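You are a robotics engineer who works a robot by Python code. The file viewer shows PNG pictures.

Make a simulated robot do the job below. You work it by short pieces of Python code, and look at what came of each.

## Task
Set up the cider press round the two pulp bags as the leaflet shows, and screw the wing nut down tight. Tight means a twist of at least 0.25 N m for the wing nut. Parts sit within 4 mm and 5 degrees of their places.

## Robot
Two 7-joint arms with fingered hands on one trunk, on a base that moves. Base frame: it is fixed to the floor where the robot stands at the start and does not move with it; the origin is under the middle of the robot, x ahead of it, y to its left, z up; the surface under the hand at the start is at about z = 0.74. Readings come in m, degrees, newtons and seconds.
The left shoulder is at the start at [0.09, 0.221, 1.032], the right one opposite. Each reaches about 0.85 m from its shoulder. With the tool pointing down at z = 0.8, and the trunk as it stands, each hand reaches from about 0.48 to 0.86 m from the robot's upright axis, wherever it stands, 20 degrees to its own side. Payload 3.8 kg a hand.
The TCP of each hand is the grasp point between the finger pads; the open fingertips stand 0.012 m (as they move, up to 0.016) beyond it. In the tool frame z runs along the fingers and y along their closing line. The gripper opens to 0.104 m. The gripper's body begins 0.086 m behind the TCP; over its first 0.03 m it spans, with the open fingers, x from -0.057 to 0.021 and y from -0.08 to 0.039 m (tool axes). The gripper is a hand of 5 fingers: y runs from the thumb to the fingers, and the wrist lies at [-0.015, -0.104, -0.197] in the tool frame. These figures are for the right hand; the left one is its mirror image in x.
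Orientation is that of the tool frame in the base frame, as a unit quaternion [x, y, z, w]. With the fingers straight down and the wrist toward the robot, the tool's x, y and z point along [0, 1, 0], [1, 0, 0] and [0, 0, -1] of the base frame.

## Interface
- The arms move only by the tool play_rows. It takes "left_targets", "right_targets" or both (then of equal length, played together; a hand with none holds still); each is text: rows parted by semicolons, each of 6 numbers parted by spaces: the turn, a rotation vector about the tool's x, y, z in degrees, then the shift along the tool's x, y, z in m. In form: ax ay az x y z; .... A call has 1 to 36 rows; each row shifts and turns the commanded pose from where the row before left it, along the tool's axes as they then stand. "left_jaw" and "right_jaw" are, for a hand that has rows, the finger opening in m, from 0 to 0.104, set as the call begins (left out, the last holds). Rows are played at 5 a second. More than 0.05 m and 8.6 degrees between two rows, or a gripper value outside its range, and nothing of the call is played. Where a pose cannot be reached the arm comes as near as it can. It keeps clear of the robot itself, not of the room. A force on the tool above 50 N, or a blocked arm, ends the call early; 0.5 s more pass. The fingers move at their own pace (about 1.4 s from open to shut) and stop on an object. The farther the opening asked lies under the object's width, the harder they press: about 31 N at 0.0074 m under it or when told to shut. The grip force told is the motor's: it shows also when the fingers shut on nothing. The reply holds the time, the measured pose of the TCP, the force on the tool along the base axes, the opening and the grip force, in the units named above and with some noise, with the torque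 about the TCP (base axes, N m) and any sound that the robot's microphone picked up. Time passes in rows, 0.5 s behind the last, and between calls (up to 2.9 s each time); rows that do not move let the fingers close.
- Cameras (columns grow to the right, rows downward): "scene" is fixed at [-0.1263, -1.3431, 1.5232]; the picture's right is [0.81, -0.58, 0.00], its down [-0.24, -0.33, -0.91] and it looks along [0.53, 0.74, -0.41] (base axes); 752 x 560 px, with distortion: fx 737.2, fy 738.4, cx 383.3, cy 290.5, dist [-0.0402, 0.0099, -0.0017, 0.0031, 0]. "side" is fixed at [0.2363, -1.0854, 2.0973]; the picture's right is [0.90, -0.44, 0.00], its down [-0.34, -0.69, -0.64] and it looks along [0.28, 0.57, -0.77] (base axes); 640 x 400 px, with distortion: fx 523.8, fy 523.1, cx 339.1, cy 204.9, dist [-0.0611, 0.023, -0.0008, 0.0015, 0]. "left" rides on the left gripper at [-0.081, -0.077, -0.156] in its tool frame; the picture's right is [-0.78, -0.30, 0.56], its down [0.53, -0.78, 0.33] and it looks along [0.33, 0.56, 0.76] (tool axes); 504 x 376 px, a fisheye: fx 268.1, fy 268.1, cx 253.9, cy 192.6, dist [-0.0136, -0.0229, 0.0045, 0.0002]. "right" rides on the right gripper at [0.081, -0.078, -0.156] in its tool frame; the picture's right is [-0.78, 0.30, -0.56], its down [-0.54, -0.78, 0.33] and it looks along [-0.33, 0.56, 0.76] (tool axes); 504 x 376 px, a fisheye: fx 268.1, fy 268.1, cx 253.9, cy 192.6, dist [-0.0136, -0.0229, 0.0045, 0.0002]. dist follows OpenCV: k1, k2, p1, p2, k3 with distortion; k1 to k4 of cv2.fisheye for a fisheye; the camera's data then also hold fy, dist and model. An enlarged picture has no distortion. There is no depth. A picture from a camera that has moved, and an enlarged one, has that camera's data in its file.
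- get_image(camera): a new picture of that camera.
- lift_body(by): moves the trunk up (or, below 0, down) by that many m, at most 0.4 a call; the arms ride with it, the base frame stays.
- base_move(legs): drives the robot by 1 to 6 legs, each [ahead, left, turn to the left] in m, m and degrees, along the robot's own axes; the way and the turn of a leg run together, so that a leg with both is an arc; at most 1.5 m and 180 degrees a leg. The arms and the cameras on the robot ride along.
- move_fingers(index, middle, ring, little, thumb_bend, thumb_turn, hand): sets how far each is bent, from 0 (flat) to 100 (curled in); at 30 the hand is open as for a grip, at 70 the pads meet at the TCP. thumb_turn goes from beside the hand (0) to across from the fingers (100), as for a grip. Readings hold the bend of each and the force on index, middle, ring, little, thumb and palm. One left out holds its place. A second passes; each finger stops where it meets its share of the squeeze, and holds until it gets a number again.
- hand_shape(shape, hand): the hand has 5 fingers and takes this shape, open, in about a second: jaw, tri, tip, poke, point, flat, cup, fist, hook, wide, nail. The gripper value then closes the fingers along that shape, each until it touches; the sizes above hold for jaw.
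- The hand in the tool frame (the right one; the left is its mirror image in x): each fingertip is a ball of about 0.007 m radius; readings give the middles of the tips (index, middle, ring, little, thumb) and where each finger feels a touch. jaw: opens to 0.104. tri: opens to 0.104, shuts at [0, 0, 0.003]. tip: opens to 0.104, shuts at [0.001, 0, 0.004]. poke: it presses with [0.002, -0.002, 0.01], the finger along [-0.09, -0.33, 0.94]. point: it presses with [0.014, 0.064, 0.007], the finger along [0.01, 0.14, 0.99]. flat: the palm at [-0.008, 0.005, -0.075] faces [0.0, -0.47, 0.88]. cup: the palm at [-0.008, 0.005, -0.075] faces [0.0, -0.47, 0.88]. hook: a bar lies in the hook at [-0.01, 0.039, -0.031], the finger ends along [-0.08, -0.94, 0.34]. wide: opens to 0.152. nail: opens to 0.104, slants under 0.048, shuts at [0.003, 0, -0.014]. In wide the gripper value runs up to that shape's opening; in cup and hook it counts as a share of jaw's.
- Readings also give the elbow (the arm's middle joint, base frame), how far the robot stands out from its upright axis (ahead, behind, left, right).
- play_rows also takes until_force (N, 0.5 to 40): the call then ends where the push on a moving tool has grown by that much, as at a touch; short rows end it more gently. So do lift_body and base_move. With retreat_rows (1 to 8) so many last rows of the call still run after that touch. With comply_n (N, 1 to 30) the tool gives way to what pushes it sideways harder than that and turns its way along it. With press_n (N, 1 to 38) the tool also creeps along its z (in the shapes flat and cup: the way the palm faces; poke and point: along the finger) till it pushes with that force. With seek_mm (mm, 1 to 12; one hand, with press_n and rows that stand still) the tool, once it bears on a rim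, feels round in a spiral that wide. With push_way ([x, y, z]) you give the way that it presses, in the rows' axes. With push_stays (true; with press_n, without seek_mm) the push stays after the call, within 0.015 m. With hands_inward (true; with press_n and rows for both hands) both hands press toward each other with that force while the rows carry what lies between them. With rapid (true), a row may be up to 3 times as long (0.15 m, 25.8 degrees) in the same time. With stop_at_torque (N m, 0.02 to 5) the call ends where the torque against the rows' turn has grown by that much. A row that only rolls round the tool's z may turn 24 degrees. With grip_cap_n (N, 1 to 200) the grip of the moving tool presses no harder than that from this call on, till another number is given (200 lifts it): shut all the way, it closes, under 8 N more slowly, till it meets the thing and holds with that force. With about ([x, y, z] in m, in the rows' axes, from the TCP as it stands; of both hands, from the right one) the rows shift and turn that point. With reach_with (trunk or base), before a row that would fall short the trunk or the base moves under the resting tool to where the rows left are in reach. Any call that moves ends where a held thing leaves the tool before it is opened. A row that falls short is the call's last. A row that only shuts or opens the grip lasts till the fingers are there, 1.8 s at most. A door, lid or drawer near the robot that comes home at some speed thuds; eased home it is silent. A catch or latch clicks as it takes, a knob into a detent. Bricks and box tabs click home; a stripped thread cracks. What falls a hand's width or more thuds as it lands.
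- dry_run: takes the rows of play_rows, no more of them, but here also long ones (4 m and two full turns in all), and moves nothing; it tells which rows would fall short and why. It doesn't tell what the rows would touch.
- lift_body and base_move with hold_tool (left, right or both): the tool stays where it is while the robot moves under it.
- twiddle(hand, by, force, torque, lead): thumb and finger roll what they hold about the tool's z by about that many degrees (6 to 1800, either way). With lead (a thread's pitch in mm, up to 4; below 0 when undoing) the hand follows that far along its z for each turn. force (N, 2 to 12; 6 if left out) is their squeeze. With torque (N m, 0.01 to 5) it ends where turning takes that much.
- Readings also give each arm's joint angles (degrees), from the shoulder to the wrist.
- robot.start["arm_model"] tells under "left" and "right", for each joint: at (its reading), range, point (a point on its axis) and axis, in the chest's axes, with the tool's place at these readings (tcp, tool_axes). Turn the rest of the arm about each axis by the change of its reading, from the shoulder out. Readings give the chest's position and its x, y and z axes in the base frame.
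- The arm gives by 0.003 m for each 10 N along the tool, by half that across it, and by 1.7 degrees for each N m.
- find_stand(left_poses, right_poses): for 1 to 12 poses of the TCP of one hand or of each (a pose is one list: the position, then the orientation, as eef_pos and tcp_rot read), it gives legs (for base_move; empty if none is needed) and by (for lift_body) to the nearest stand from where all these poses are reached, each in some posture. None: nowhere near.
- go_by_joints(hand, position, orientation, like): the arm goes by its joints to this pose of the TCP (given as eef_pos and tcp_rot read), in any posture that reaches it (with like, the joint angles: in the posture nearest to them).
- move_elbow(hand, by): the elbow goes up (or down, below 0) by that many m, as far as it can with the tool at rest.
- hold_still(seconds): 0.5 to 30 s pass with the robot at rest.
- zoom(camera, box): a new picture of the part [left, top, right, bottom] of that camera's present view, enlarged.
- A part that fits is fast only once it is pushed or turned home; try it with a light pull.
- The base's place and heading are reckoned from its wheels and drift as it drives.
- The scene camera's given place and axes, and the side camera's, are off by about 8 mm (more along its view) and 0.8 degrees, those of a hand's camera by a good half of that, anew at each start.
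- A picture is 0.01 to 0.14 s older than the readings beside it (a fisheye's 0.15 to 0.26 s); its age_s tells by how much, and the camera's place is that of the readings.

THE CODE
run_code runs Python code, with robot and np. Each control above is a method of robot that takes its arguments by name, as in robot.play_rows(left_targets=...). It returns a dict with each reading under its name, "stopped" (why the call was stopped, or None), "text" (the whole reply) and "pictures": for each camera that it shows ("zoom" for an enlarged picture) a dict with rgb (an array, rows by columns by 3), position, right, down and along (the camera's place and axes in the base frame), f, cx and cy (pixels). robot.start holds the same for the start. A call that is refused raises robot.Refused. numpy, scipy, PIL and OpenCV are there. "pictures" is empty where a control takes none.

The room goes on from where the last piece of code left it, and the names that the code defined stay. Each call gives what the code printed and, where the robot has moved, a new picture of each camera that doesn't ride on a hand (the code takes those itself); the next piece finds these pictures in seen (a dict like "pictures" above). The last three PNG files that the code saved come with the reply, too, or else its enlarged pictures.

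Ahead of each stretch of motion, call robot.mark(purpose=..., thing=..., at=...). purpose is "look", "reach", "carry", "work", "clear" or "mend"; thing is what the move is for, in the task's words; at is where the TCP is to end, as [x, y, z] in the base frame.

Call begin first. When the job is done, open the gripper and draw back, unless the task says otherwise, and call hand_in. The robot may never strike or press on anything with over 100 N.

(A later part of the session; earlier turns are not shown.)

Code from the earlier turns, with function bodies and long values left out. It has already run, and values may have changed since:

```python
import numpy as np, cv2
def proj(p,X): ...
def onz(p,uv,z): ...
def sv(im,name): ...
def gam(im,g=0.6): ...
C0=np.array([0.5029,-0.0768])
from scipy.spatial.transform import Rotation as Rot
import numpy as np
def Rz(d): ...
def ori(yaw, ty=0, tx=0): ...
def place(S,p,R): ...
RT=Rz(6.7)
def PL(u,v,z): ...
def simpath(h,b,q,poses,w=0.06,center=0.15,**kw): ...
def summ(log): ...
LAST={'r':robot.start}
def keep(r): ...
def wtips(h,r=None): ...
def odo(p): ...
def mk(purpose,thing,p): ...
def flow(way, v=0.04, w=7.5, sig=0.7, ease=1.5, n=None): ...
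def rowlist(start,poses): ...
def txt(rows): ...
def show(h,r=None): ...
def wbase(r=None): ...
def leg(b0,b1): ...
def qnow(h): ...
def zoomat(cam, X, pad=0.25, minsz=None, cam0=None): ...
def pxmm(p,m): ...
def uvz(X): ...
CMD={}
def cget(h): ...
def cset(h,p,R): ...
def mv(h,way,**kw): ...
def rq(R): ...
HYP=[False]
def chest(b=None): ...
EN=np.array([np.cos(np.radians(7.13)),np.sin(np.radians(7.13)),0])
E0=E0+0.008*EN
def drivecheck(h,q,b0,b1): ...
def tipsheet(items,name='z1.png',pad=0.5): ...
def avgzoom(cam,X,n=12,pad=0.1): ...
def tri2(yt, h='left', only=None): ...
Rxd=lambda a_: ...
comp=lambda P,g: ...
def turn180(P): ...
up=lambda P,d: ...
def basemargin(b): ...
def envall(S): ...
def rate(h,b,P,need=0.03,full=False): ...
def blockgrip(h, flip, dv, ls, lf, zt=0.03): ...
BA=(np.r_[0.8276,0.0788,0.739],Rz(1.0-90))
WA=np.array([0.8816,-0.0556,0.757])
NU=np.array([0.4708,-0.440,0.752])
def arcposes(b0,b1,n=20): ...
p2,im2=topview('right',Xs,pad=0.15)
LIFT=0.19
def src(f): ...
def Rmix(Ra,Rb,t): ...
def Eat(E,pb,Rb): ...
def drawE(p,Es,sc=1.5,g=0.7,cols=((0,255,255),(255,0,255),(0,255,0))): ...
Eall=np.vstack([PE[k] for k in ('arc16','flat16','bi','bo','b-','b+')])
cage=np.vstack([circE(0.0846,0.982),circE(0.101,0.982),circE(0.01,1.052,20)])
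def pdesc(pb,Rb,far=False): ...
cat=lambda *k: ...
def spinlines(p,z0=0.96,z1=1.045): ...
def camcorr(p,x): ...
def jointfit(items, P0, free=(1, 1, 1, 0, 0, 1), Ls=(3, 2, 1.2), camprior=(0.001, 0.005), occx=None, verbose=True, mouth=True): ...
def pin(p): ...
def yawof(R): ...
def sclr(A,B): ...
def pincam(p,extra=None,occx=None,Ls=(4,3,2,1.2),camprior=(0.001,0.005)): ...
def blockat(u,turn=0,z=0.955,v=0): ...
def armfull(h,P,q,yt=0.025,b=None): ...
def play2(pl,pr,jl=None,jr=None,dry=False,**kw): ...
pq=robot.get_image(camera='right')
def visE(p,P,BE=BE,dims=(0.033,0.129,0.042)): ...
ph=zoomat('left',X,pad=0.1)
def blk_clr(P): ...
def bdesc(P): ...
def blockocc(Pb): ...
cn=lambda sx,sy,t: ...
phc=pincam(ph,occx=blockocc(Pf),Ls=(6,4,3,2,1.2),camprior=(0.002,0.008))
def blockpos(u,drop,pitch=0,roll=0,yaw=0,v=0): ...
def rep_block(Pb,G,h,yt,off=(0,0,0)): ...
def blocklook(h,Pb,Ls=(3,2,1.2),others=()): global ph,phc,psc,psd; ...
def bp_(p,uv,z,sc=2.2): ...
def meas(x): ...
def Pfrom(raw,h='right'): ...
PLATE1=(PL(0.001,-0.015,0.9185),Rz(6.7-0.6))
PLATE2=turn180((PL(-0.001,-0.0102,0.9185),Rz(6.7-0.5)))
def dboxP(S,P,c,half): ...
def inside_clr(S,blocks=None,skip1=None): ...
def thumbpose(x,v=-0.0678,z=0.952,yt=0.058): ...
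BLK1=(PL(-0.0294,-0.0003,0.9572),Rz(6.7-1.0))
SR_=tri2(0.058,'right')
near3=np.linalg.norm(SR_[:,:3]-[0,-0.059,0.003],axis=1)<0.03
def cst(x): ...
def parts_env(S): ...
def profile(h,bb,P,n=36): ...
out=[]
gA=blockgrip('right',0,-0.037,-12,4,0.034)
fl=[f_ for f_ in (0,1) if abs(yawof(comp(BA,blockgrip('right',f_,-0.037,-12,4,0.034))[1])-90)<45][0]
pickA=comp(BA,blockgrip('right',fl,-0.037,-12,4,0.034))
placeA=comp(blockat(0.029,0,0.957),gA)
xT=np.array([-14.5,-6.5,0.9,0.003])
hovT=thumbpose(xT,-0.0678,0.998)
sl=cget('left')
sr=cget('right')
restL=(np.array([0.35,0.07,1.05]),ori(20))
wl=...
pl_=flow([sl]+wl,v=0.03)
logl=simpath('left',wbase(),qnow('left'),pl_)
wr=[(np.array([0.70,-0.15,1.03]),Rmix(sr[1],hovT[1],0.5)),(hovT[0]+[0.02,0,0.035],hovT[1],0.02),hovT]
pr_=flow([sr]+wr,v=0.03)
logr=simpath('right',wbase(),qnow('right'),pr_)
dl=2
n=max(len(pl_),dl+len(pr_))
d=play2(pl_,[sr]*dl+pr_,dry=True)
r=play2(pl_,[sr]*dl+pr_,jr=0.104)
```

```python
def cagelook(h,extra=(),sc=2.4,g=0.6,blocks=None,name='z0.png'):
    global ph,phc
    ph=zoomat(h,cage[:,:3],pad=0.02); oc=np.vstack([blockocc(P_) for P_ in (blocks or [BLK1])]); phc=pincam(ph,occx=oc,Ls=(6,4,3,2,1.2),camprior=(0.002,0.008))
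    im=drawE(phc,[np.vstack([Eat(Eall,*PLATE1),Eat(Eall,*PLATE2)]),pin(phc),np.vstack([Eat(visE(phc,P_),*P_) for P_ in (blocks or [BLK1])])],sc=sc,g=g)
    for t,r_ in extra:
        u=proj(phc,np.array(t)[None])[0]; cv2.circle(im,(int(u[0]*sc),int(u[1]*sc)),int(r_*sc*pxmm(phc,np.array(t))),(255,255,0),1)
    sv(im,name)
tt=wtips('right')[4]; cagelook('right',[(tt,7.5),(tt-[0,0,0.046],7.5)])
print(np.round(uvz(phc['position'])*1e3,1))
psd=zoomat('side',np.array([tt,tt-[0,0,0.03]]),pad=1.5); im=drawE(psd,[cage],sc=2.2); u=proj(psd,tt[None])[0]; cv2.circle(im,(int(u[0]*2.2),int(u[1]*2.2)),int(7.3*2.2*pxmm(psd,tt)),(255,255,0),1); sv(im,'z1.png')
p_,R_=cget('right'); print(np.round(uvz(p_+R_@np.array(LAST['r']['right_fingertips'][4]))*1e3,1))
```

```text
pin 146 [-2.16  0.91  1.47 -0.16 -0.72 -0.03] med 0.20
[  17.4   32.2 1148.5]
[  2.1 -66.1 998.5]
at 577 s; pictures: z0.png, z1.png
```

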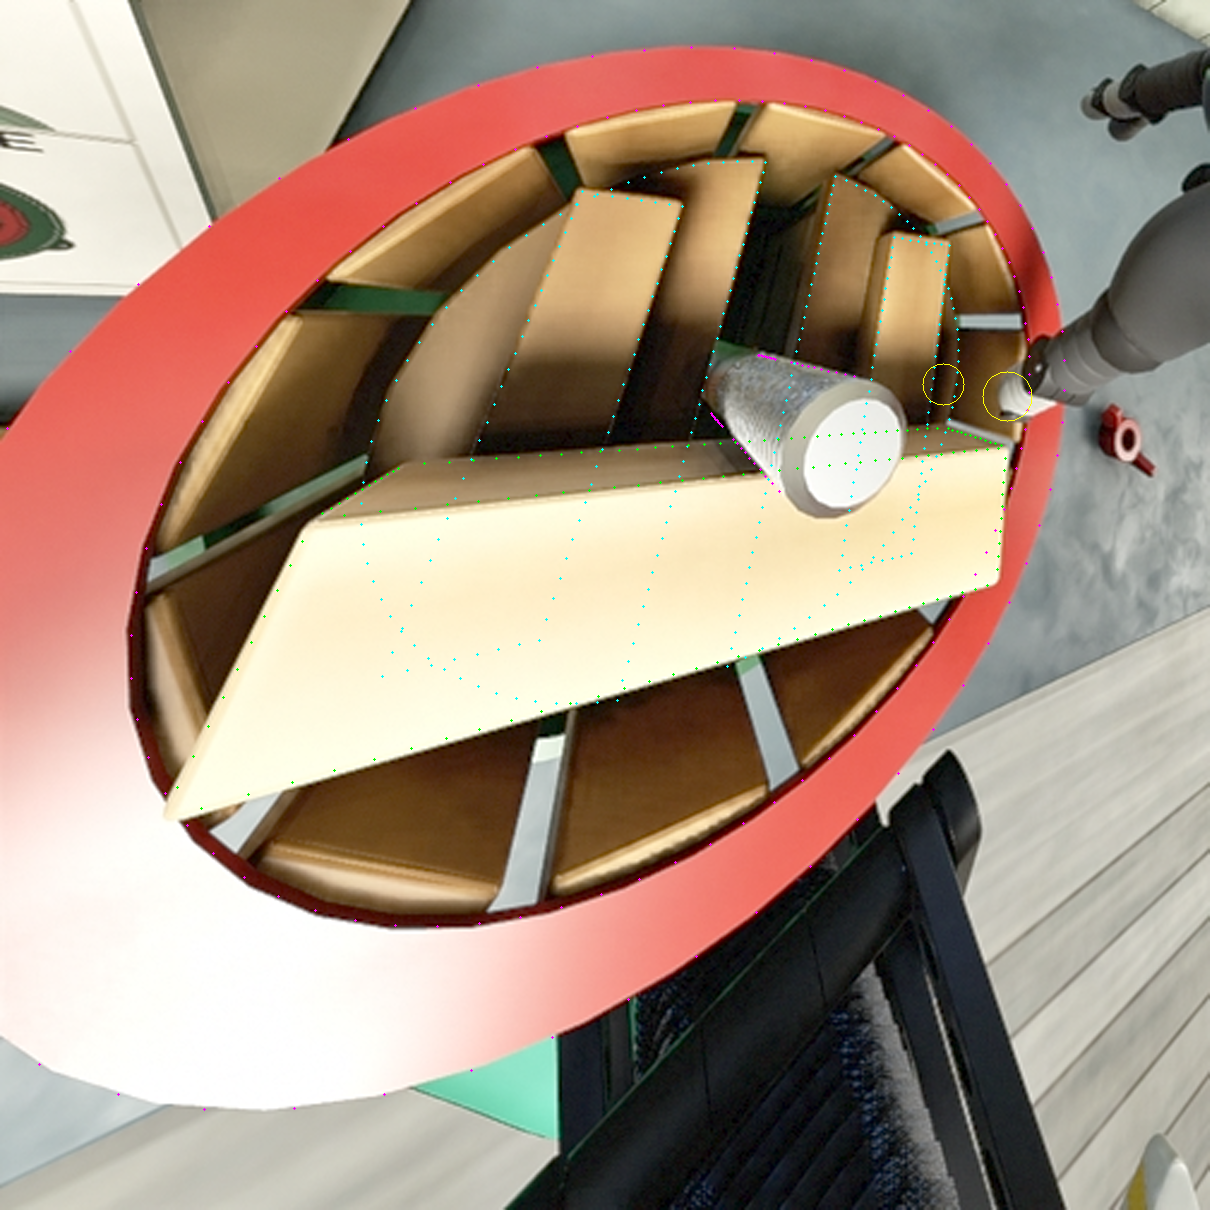

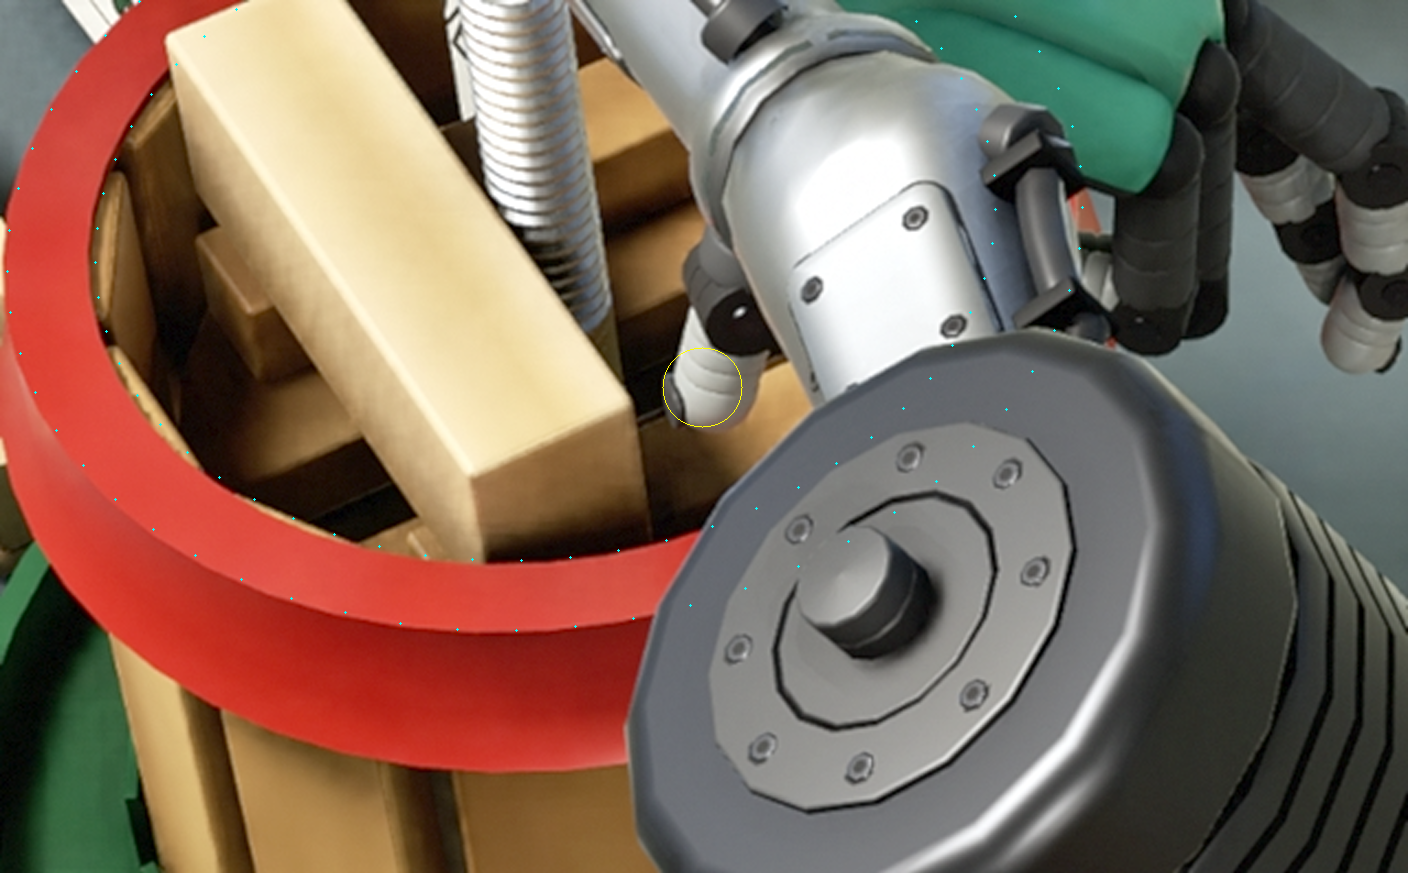

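```python
s=cget('right'); dn=s[0]+RT@[0.0008,-0.0006,-0.0465]
r=mv('right',[(s[0]+RT@[0.0008,-0.0006,-0.012],s[1],0.005),(dn,s[1],0.005)],fk=dict(v=0.005),until_force=2.5)
print([np.round(uvz(t)*1e3,1) for t in wtips('right')[[4]]])
if not r['stopped']:
    r=mv('right',[(dn+RT@[0,0.0052,0],s[1],0.0013)],fk=dict(v=0.0013),hold=1)
    print([np.round(uvz(t)*1e3,1) for t in wtips('right')[[4]]])
def gapmeas(h):
    X=np.array([PL(u_,v_,z_) for u_ in (-0.012,0.075) for v_ in (-0.06,0.06) for z_ in (0.93,0.96)]); p=avgzoom(h,X,n=4,pad=0.05); q=dict(p)
    q=camcorr(p,np.r_[phc['position']-ph['position'],Rot.from_matrix(np.c_[phc['right'],phc['down'],phc['along']]@np.c_[ph['right'],ph['down'],ph['along']].T).as_rotvec()])
    o=[]
    for P0_ in (PLATE1,PLATE2):
        Pf,_=jointfit([(q,cat('flat16','bi','bo','b-','b+'),None)],P0_,free=(1,1,0,0,0,1),Ls=(4,3,2,1.2),occx=blockocc(BLK1),verbose=False); print(pdesc(*Pf)); o.append(Pf)
    sv(drawE(q,[Eat(Eall,*o[0]),Eat(Eall,*o[1]),spinlines(q,0.92,1.0)],sc=2.4,g=0.5),'z1.png'); return o
cagelook('right',[(wtips('right')[4],7.5)]); o=gapmeas('right')
```

```text
right t=579.2 stop: None p [ 0.5722 -0.1585  0.9527] yaw -14.4 z [-0.042 -0.101 -0.994] F [0.4, 0.0, 0.4] M [-0.01, 0.02, -0.03] w 0.1039 g 0.1 [0.1, 0.0, 0.1, 0.1, 0.0, 0.0] q [131.3, 26.1, -117.8, 103.7, 82.9, -91.0, 111.8] 
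   >> right joints allow a turn about the tool's z of: [90.0, -220.0]
   >> stops so far: 2
[array([  3.1, -66.5, 951.2])]
right t=581.0 stop: None p [ 0.5704 -0.1537  0.9519] yaw -14.3 z [-0.04  -0.1   -0.994] F [0.4, -1.0, 0.3] M [-0.01, 0.0, 0.08] w 0.1039 g 0.1 [0.0, 0.0, 0.0, 0.1, 0.9, 0.0] q [130.9, 25.2, -117.5, 102.7, 82.9, -91.0, 111.7] 
   >> right_touch: [-, -, -, -, [0.0069, -0.0612, -0.0021]]
   >> right joints allow a turn about the tool's z of: [100.0, -210.0]
   >> stops so far: 2
[array([  1.9, -61.7, 950.3])]
pin 109 [-0.67  2.53  3.37 -0.08 -0.6  -0.03] med 0.20
uvz [  2.3 -13.  918.5] yaw 0.77 pitch(+x end up) 0.00 round side up -0.00
uvz [  2.4  10.7 918.5] yaw -0.11 pitch(+x end up) 0.00 round side up -0.00
at 581 s; pictures: scene, side, z0.png, z1.png
```

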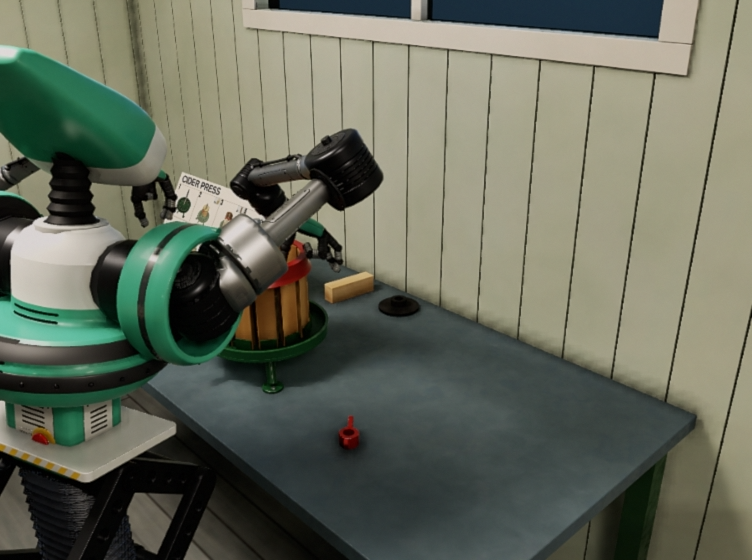

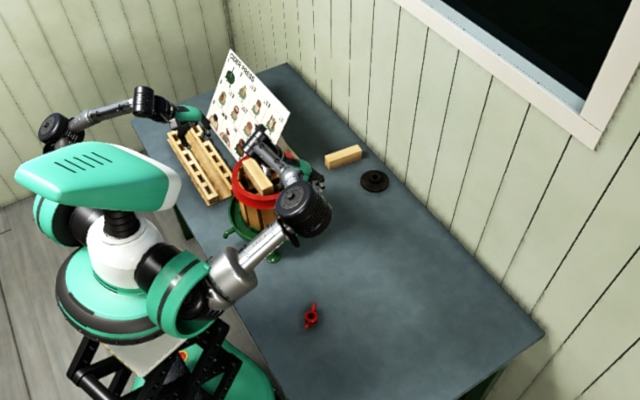

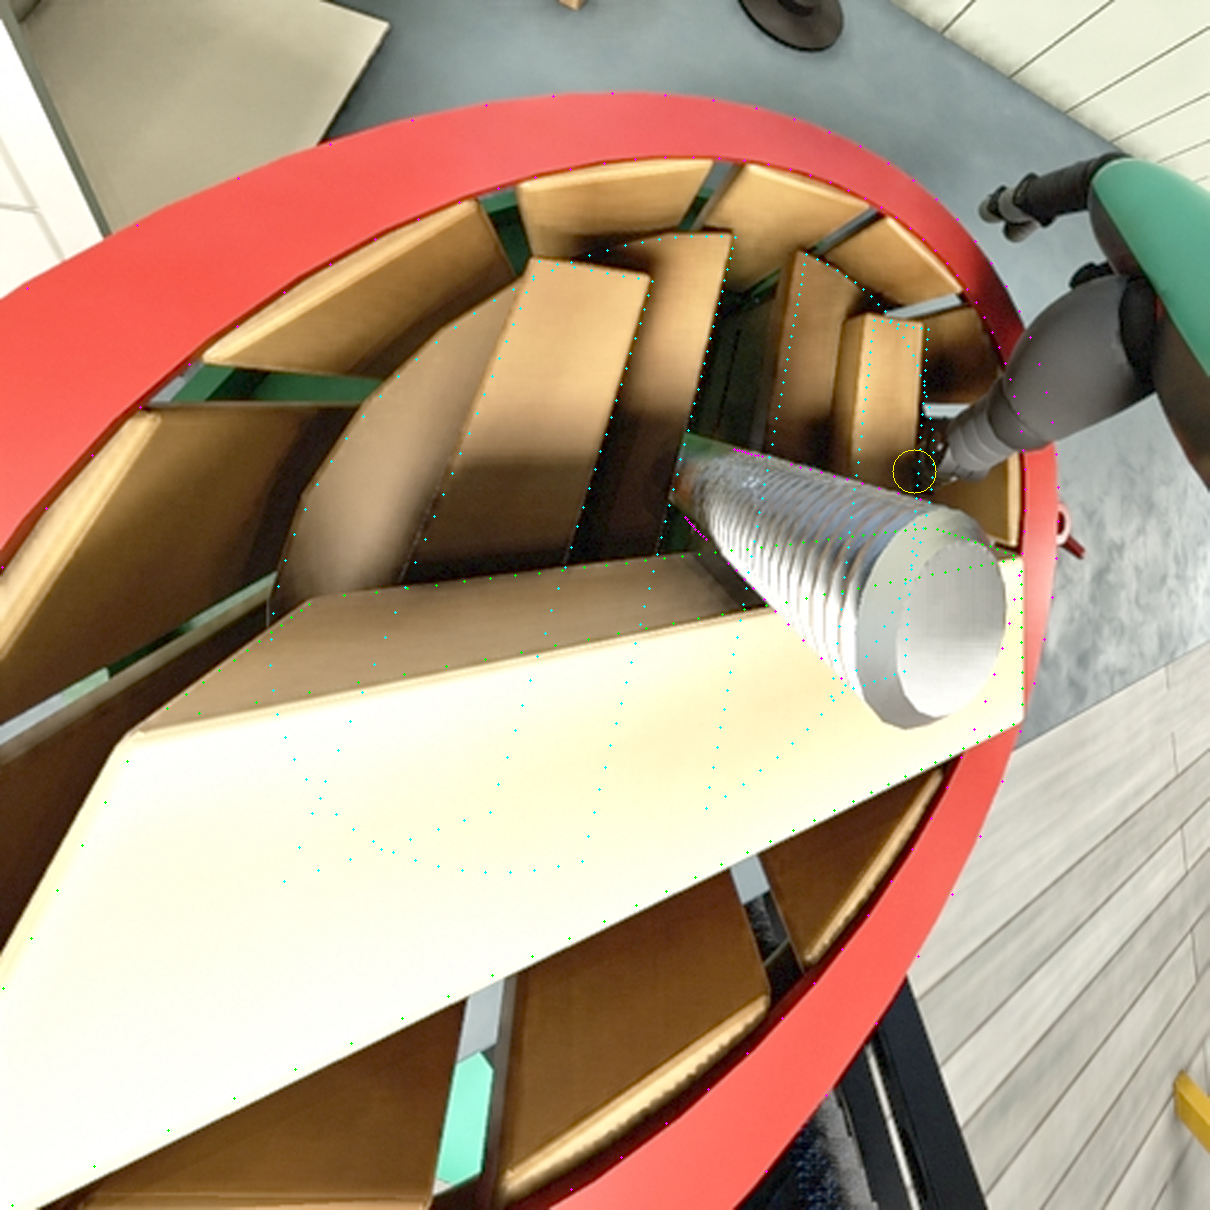

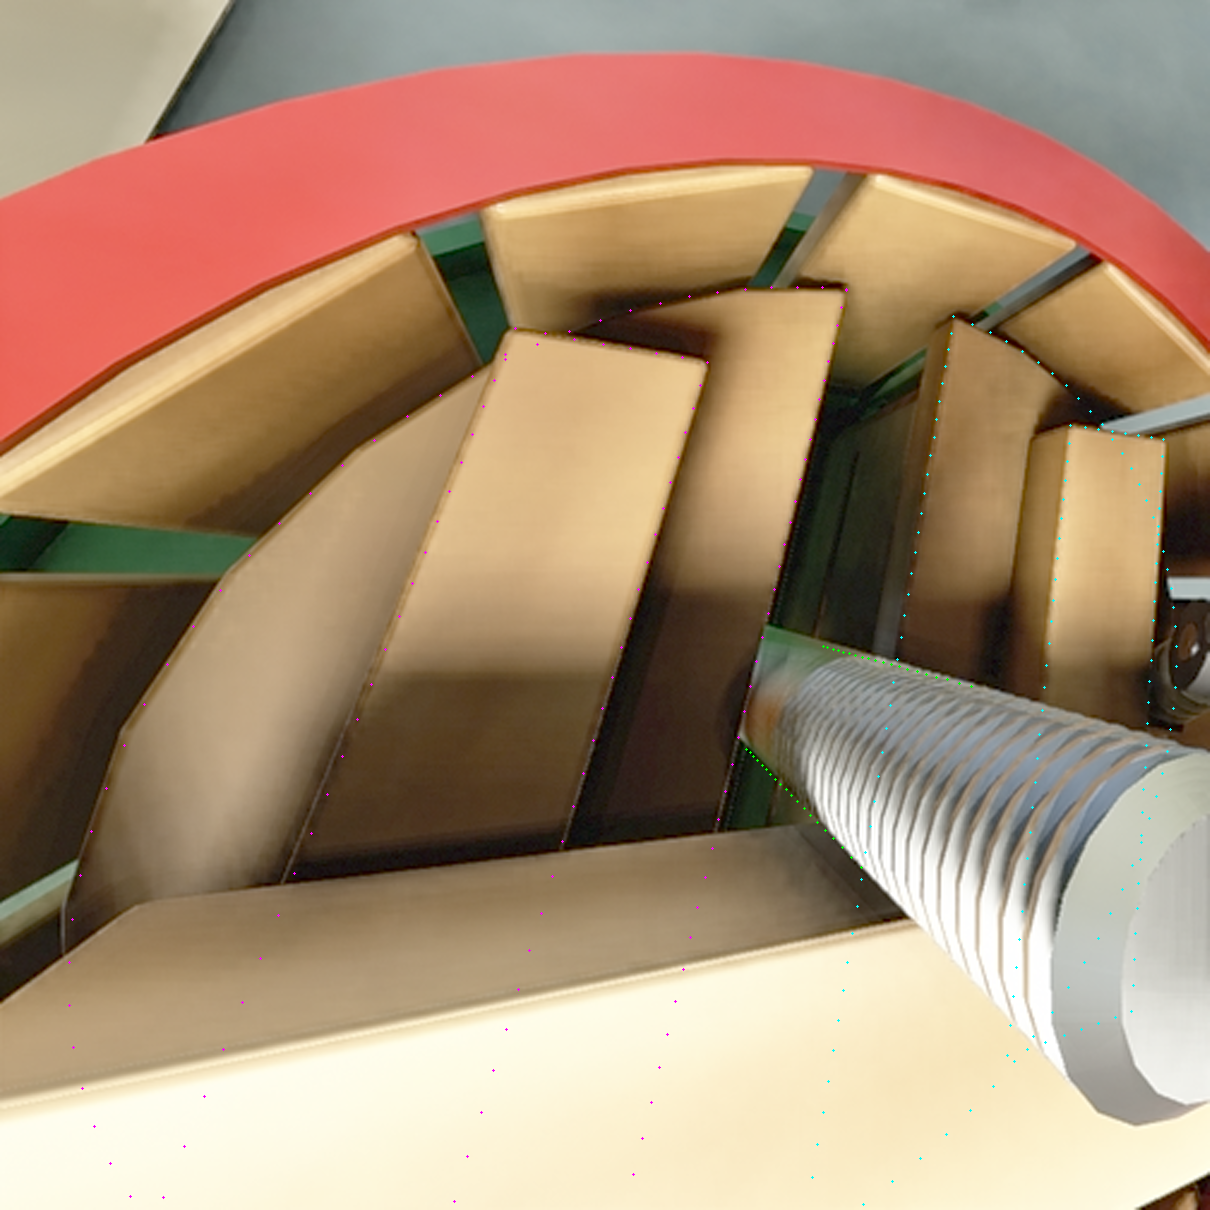

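```python
s=cget('right'); a_=s[0]+RT@[0,0.002,0]
rows=[(s[0]+RT@[0,0.001,0],s[1]),(a_,s[1]),(a_,s[1]),(a_+RT@[0,-0.0025,0.001],s[1]),(a_+RT@[0,-0.004,0.006],s[1]),(a_+RT@[0,-0.004,0.018],s[1]),(a_+RT@[0,-0.004,0.035],s[1]),(a_+RT@[0.001,-0.004,0.052],s[1]),(a_+RT@[0.003,-0.004,0.064],s[1])]
print([round(min(inside_clr(place(SR_,*P),skip1=near3).values())*1e3,1) for P in rows])
def playposes(h,poses,jaw=None,**kw):
    a={h+'_targets':txt(rowlist(cget(h),poses))}
    if jaw is not None: a[h+'_jaw']=jaw
    r=keep(robot.play_rows(**a,**kw))
    if r['stopped'] or 'short' in r['text'] or any(k in kw for k in ('press_n','comply_n','seek_mm')): CMD[h]=None
    else: cset(h,*poses[-1][:2])
    show(h,r); return r
r=playposes('right',rows)
PLATE1=(PL(0.0012,-0.0118,0.9185),Rz(6.7+1))
cagelook('right'); o=gapmeas('right')
Pf,_=jointfit([(phc,visE(phc,BLK1),None)],BLK1,free=(1,1,0,0,0,1),Ls=(3,2,1.2)); print(bdesc(Pf))
```

```text
[np.float64(5.2), np.float64(5.2), np.float64(5.2), np.float64(5.9), np.float64(5.9), np.float64(5.9), np.float64(7.1), np.float64(11.8), np.float64(18.9)]
right t=583.4 stop: None p [ 0.5731 -0.1556  1.0191] yaw -14.4 z [-0.042 -0.101 -0.994] F [-0.1, -0.2, -0.3] M [0.01, 0.0, -0.01] w 0.0997 g 0.0 [0.0, 0.0, 0.0, 0.0, 0.0, 0.0] q [137.0, 26.0, -114.0, 99.7, 88.1, -95.6, 105.4] 
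   >> right joints allow a turn about the tool's z of: [80.0, -190.0]
   >> stops so far: 2
pin 155 [-2.38  3.05  0.7  -0.09 -0.65 -0.04] med 0.18
uvz [  2.1 -10.7 918.5] yaw 2.02 pitch(+x end up) 0.00 round side up -0.00
uvz [  2.5  10.1 918.5] yaw -0.21 pitch(+x end up) 0.00 round side up -0.00
n [105] med 0.18 cams []
uvz [-29.3   0.6 957.2] yaw -0.46  +v end up 0.00  +u side up 0.00
at 583 s; pictures: scene, side, z0.png, z1.png
```

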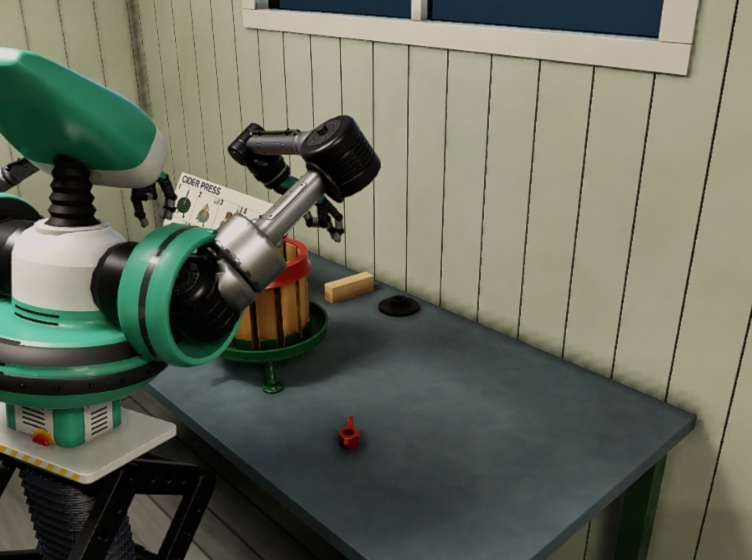

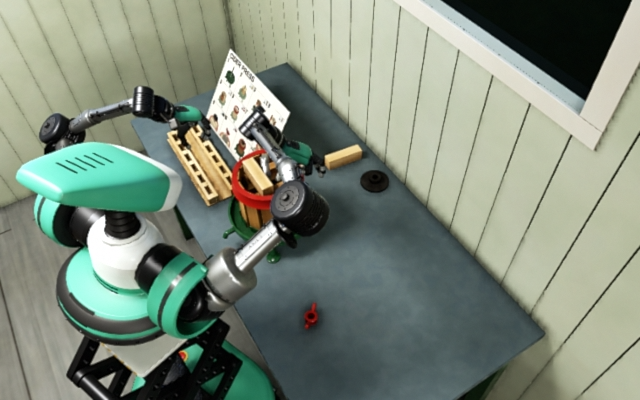

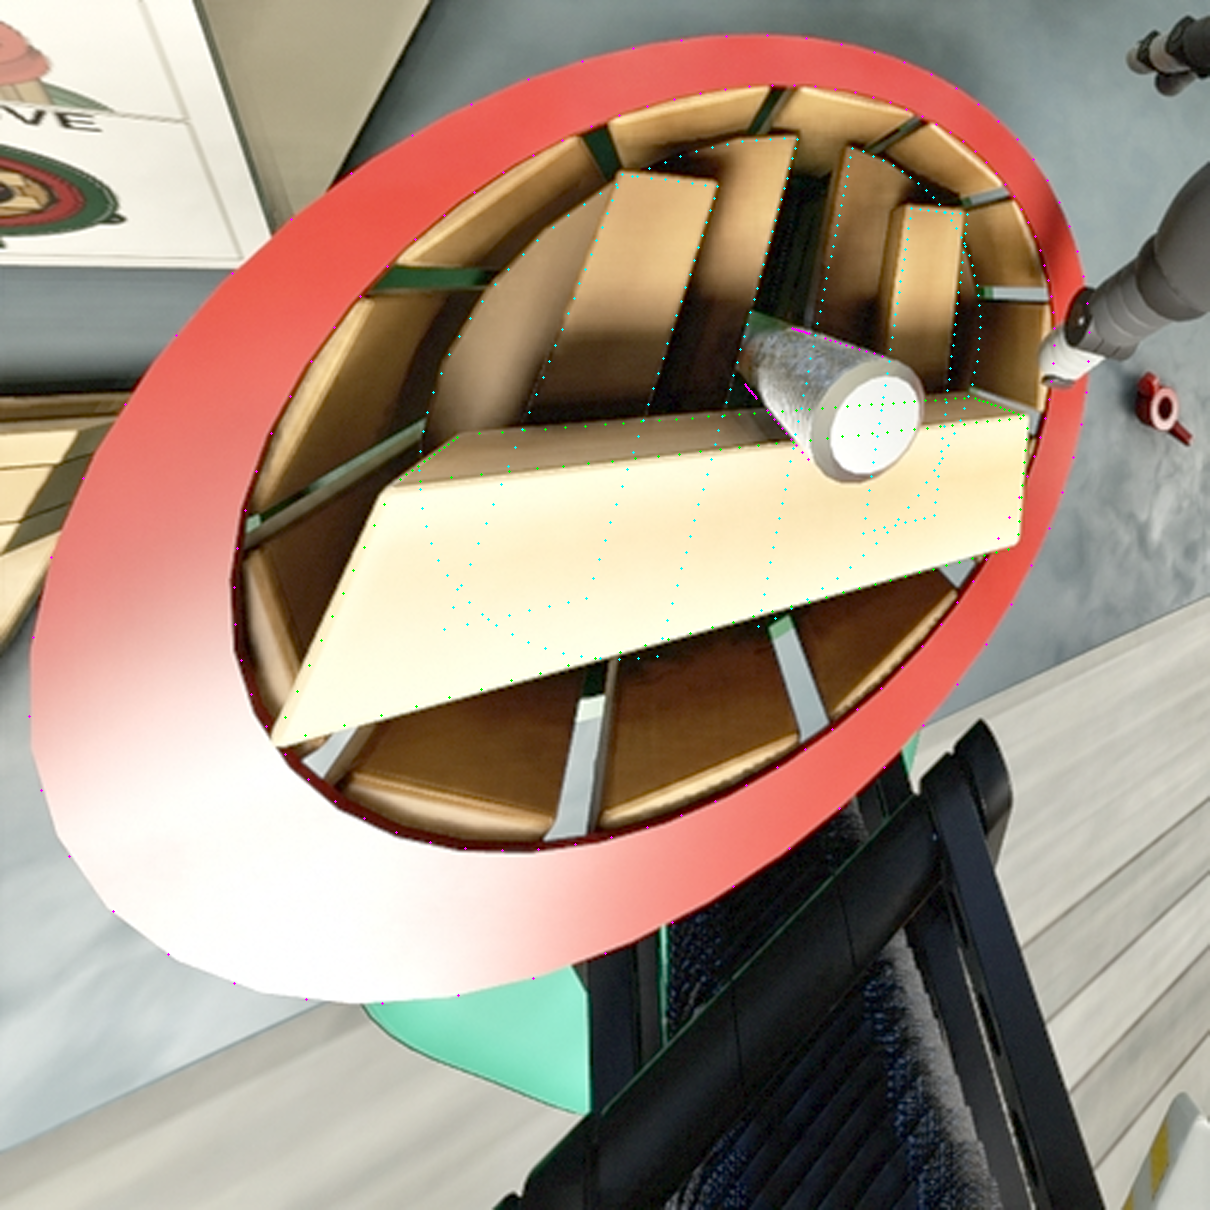

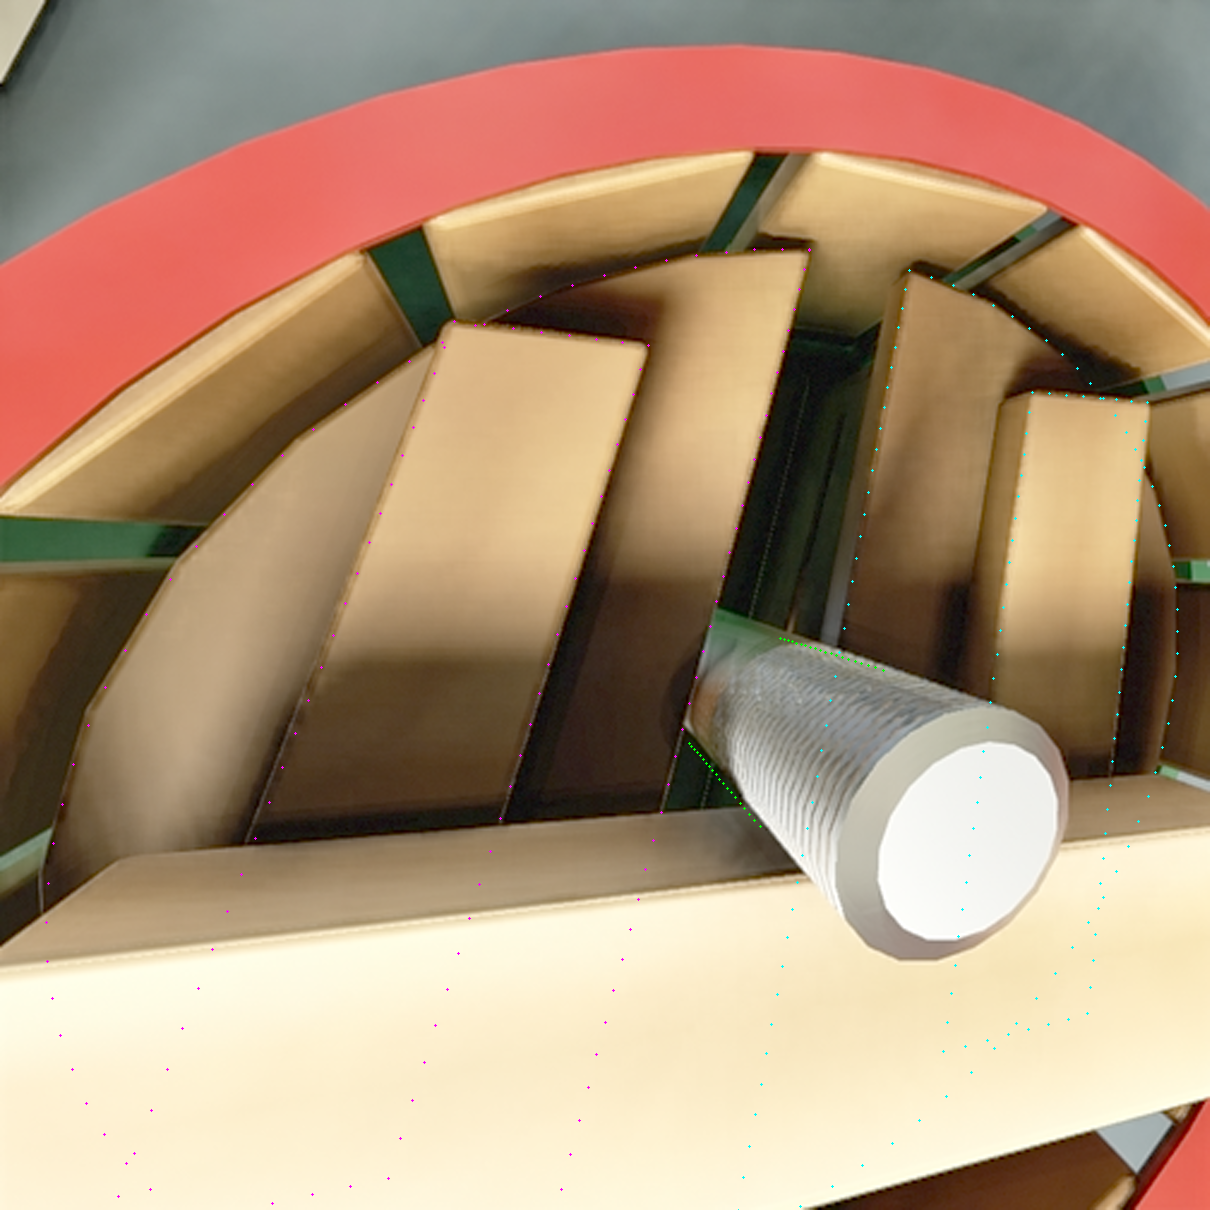

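```python
PLATE1=(PL(0.0014,-0.011,0.9185),Rz(6.7+1.8)); PLATE2=turn180((PL(-0.0014,-0.0102,0.9185),Rz(6.7-0.3))); BLK1=(PL(-0.0294,0.0003,0.9572),Rz(6.7-0.7))
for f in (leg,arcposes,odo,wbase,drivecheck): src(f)
b0=wbase(); print(b0,basemargin(np.r_[b0,LIFT]))
for D_ in ((0.08,-0.385,78),(0.075,-0.37,78),(0.085,-0.38,82)):
    print(D_,[round(float(basemargin(np.r_[bt,LIFT])),3) for bt in arcposes(b0,np.array(D_))])
print(LAST['r']['stands out'])
pp=robot.get_image(camera='scene')['pictures']['scene']
pz=zoomat('scene',np.array([[0.0,-0.3,0.95],[0.35,-0.5,0.45],[-0.2,-0.45,0.45]]),pad=0.1)
im=np.ascontiguousarray(gam(pz['rgb'],0.55).copy())
for z_ in (0.70,0.739):
    for t in [np.r_[b0[:2],z_]+Rz(b0[2])@[x_,y_,0] for x_ in (0.166,-0.1) for y_ in (-0.14,0.14)]:
        u=proj(pz,t[None])[0]; cv2.circle(im,(int(u[0]),int(u[1])),3,(255,0,255),-1)
sv(cv2.resize(im,None,fx=1.8,fy=1.8),'z0.png')
```

```text
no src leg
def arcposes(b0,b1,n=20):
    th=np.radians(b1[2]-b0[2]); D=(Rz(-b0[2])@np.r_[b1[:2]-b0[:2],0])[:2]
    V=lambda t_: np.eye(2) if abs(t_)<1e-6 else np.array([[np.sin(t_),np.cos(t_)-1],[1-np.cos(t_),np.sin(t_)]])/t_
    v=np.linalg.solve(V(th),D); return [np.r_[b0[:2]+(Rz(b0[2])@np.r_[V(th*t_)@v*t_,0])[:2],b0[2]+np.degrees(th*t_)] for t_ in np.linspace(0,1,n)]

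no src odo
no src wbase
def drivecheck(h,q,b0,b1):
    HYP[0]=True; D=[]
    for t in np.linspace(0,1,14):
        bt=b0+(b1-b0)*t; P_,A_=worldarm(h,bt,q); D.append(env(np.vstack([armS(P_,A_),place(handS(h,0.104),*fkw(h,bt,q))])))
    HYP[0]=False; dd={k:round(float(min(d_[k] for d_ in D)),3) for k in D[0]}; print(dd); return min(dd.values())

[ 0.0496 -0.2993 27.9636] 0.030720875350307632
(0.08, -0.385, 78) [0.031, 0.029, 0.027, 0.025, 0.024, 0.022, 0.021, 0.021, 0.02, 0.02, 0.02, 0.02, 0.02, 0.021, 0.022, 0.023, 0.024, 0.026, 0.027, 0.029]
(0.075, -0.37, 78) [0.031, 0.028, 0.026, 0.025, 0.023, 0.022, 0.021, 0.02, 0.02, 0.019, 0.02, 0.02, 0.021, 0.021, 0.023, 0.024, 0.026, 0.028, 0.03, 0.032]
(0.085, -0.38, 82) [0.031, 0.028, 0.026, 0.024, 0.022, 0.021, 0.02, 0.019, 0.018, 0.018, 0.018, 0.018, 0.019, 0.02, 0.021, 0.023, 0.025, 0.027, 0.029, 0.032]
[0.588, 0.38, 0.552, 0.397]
at 583 s; pictures: z0.png
```

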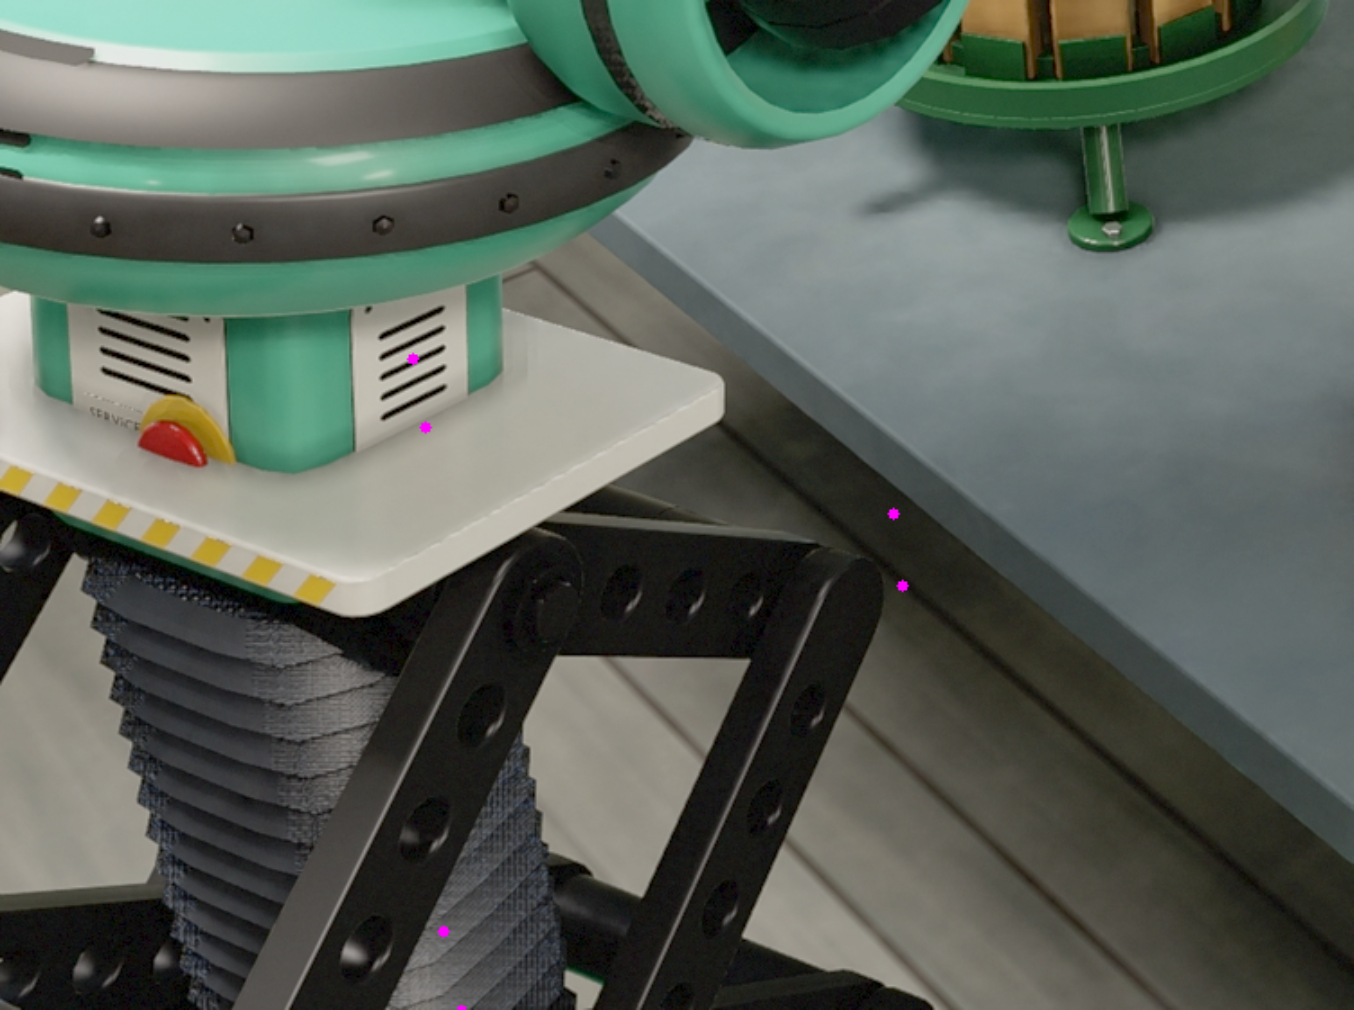

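```python
pS=zoomat('scene',np.array([[1.0,-0.75,0.739],[0.95,-0.7,0.3],[0.7,-0.9,0.74]]),pad=0.2); pD=zoomat('side',np.array([[0.0,-0.3,0.2],[0.5,-0.5,0.1],[-0.3,-0.6,0.2],[0.3,-0.7,0.74]]),pad=0.1)
im=np.ascontiguousarray(gam(pS['rgb'],0.55).copy())
for v_ in np.arange(-0.5,-1.0,-0.05):
    for u_ in (0.455,0.40):
        u=proj(pS,PL(u_,v_,0.739)[None])[0]; cv2.circle(im,(int(u[0]),int(u[1])),2,(255,0,255),-1); cv2.putText(im,'%.2f'%v_,(int(u[0]),int(u[1])),0,0.35,(255,255,0))
im2=np.ascontiguousarray(gam(pD['rgb'],0.5).copy())
for x_ in (-0.38,-0.2,0,0.2,0.35):
    for y_ in (-0.35,-0.25,0,0.25):
        u=proj(pD,(np.r_[b0[:2],0.2]+Rz(b0[2])@[x_,y_,0])[None])[0]; cv2.circle(im2,(int(u[0]),int(u[1])),2,(255,0,255),-1); cv2.putText(im2,'%.2f,%.2f'%(x_,y_),(int(u[0]),int(u[1])),0,0.33,(255,255,0))
sv(cv2.resize(im,None,fx=1.6,fy=1.6),'z0.png'); sv(cv2.resize(im2,None,fx=2,fy=2),'z1.png')
pq=robot.get_image(camera='right')['pictures']['right']; sv(cv2.resize(gam(pq['rgb'],0.6),None,fx=2.4,fy=2.4),'z2.png')
```

```text
Traceback (most recent call last):
  File "code339", line 6, in <module>
    im2=np.ascontiguousarray(gam(pD['rgb'],0.5).copy())
                                 ~~^^^^^^^
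TypeError: 'NoneType' object is not subscriptable
at 583 s; pictures: 2079_zoom.png
```

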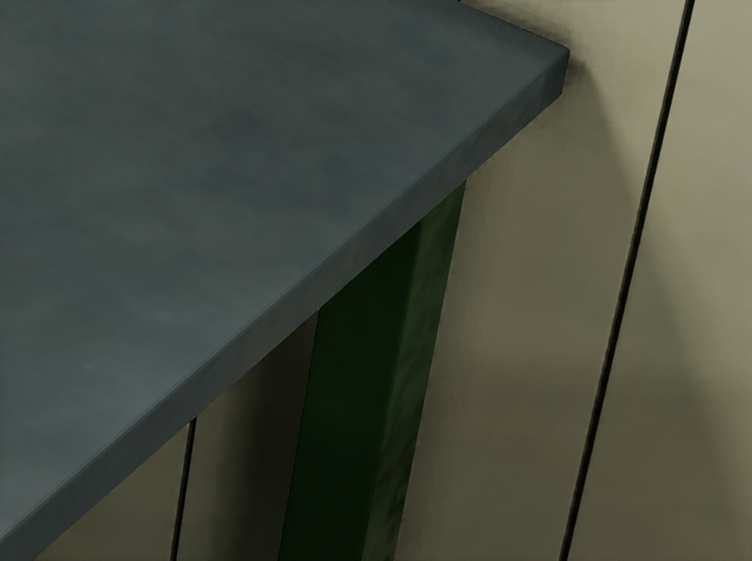

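```python
cr=onz(pS,np.array([569,49.]),0.739); ed=onz(pS,np.array([0,541.]),0.739); print('far right corner',np.round(cr,3),np.round(uvz(cr),3),np.round(uvz(ed),3),'near edge u',uvz(E0))
for z_ in (0.6,0.5): print([np.round(uvz(onz(pS,np.array(uv,float),z_)),3).tolist() for uv in ((280,555),(362,555),(395,555))])
pD=robot.get_image(camera='side')['pictures']['side']; pD=zoomat('side',np.array([[0.1,-0.2,0.3],[0.5,-0.4,0.3],[0.1,-0.5,0.5]]),pad=0.1)
if pD is not None:
    im2=np.ascontiguousarray(gam(pD['rgb'],0.5).copy())
    for x_ in (-0.2,0,0.2,0.3,0.38):
        for y_ in (-0.3,-0.2,0,0.25):
            u=proj(pD,(np.r_[b0[:2],0.2]+Rz(b0[2])@[x_,y_,0])[None])[0]; cv2.circle(im2,(int(u[0]),int(u[1])),2,(255,0,255),-1); cv2.putText(im2,'%.2f,%.2f'%(x_,y_),(int(u[0]),int(u[1])),0,0.33,(255,255,0))
    sv(cv2.resize(im2,None,fx=2,fy=2),'z1.png')
pq=robot.get_image(camera='right')['pictures']['right']; sv(cv2.resize(gam(pq['rgb'],0.6),None,fx=2.4,fy=2.4),'z2.png')
pq=robot.get_image(camera='left')['pictures']['left']; sv(cv2.resize(gam(pq['rgb'],0.6),None,fx=2.4,fy=2.4),'z0.png')
```

```text
far right corner [ 1.041 -0.768  0.739] [ 0.454 -0.749  0.739] [-0.06  -0.751  0.739] near edge u [-0.244   0.2667  0.739 ]
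[[0.155, -0.772, 0.6], [0.184, -0.799, 0.6], [0.195, -0.81, 0.6]]
[[0.255, -0.727, 0.5], [0.286, -0.757, 0.5], [0.299, -0.77, 0.5]]
at 583 s; pictures: z1.png, z2.png, z0.png
```

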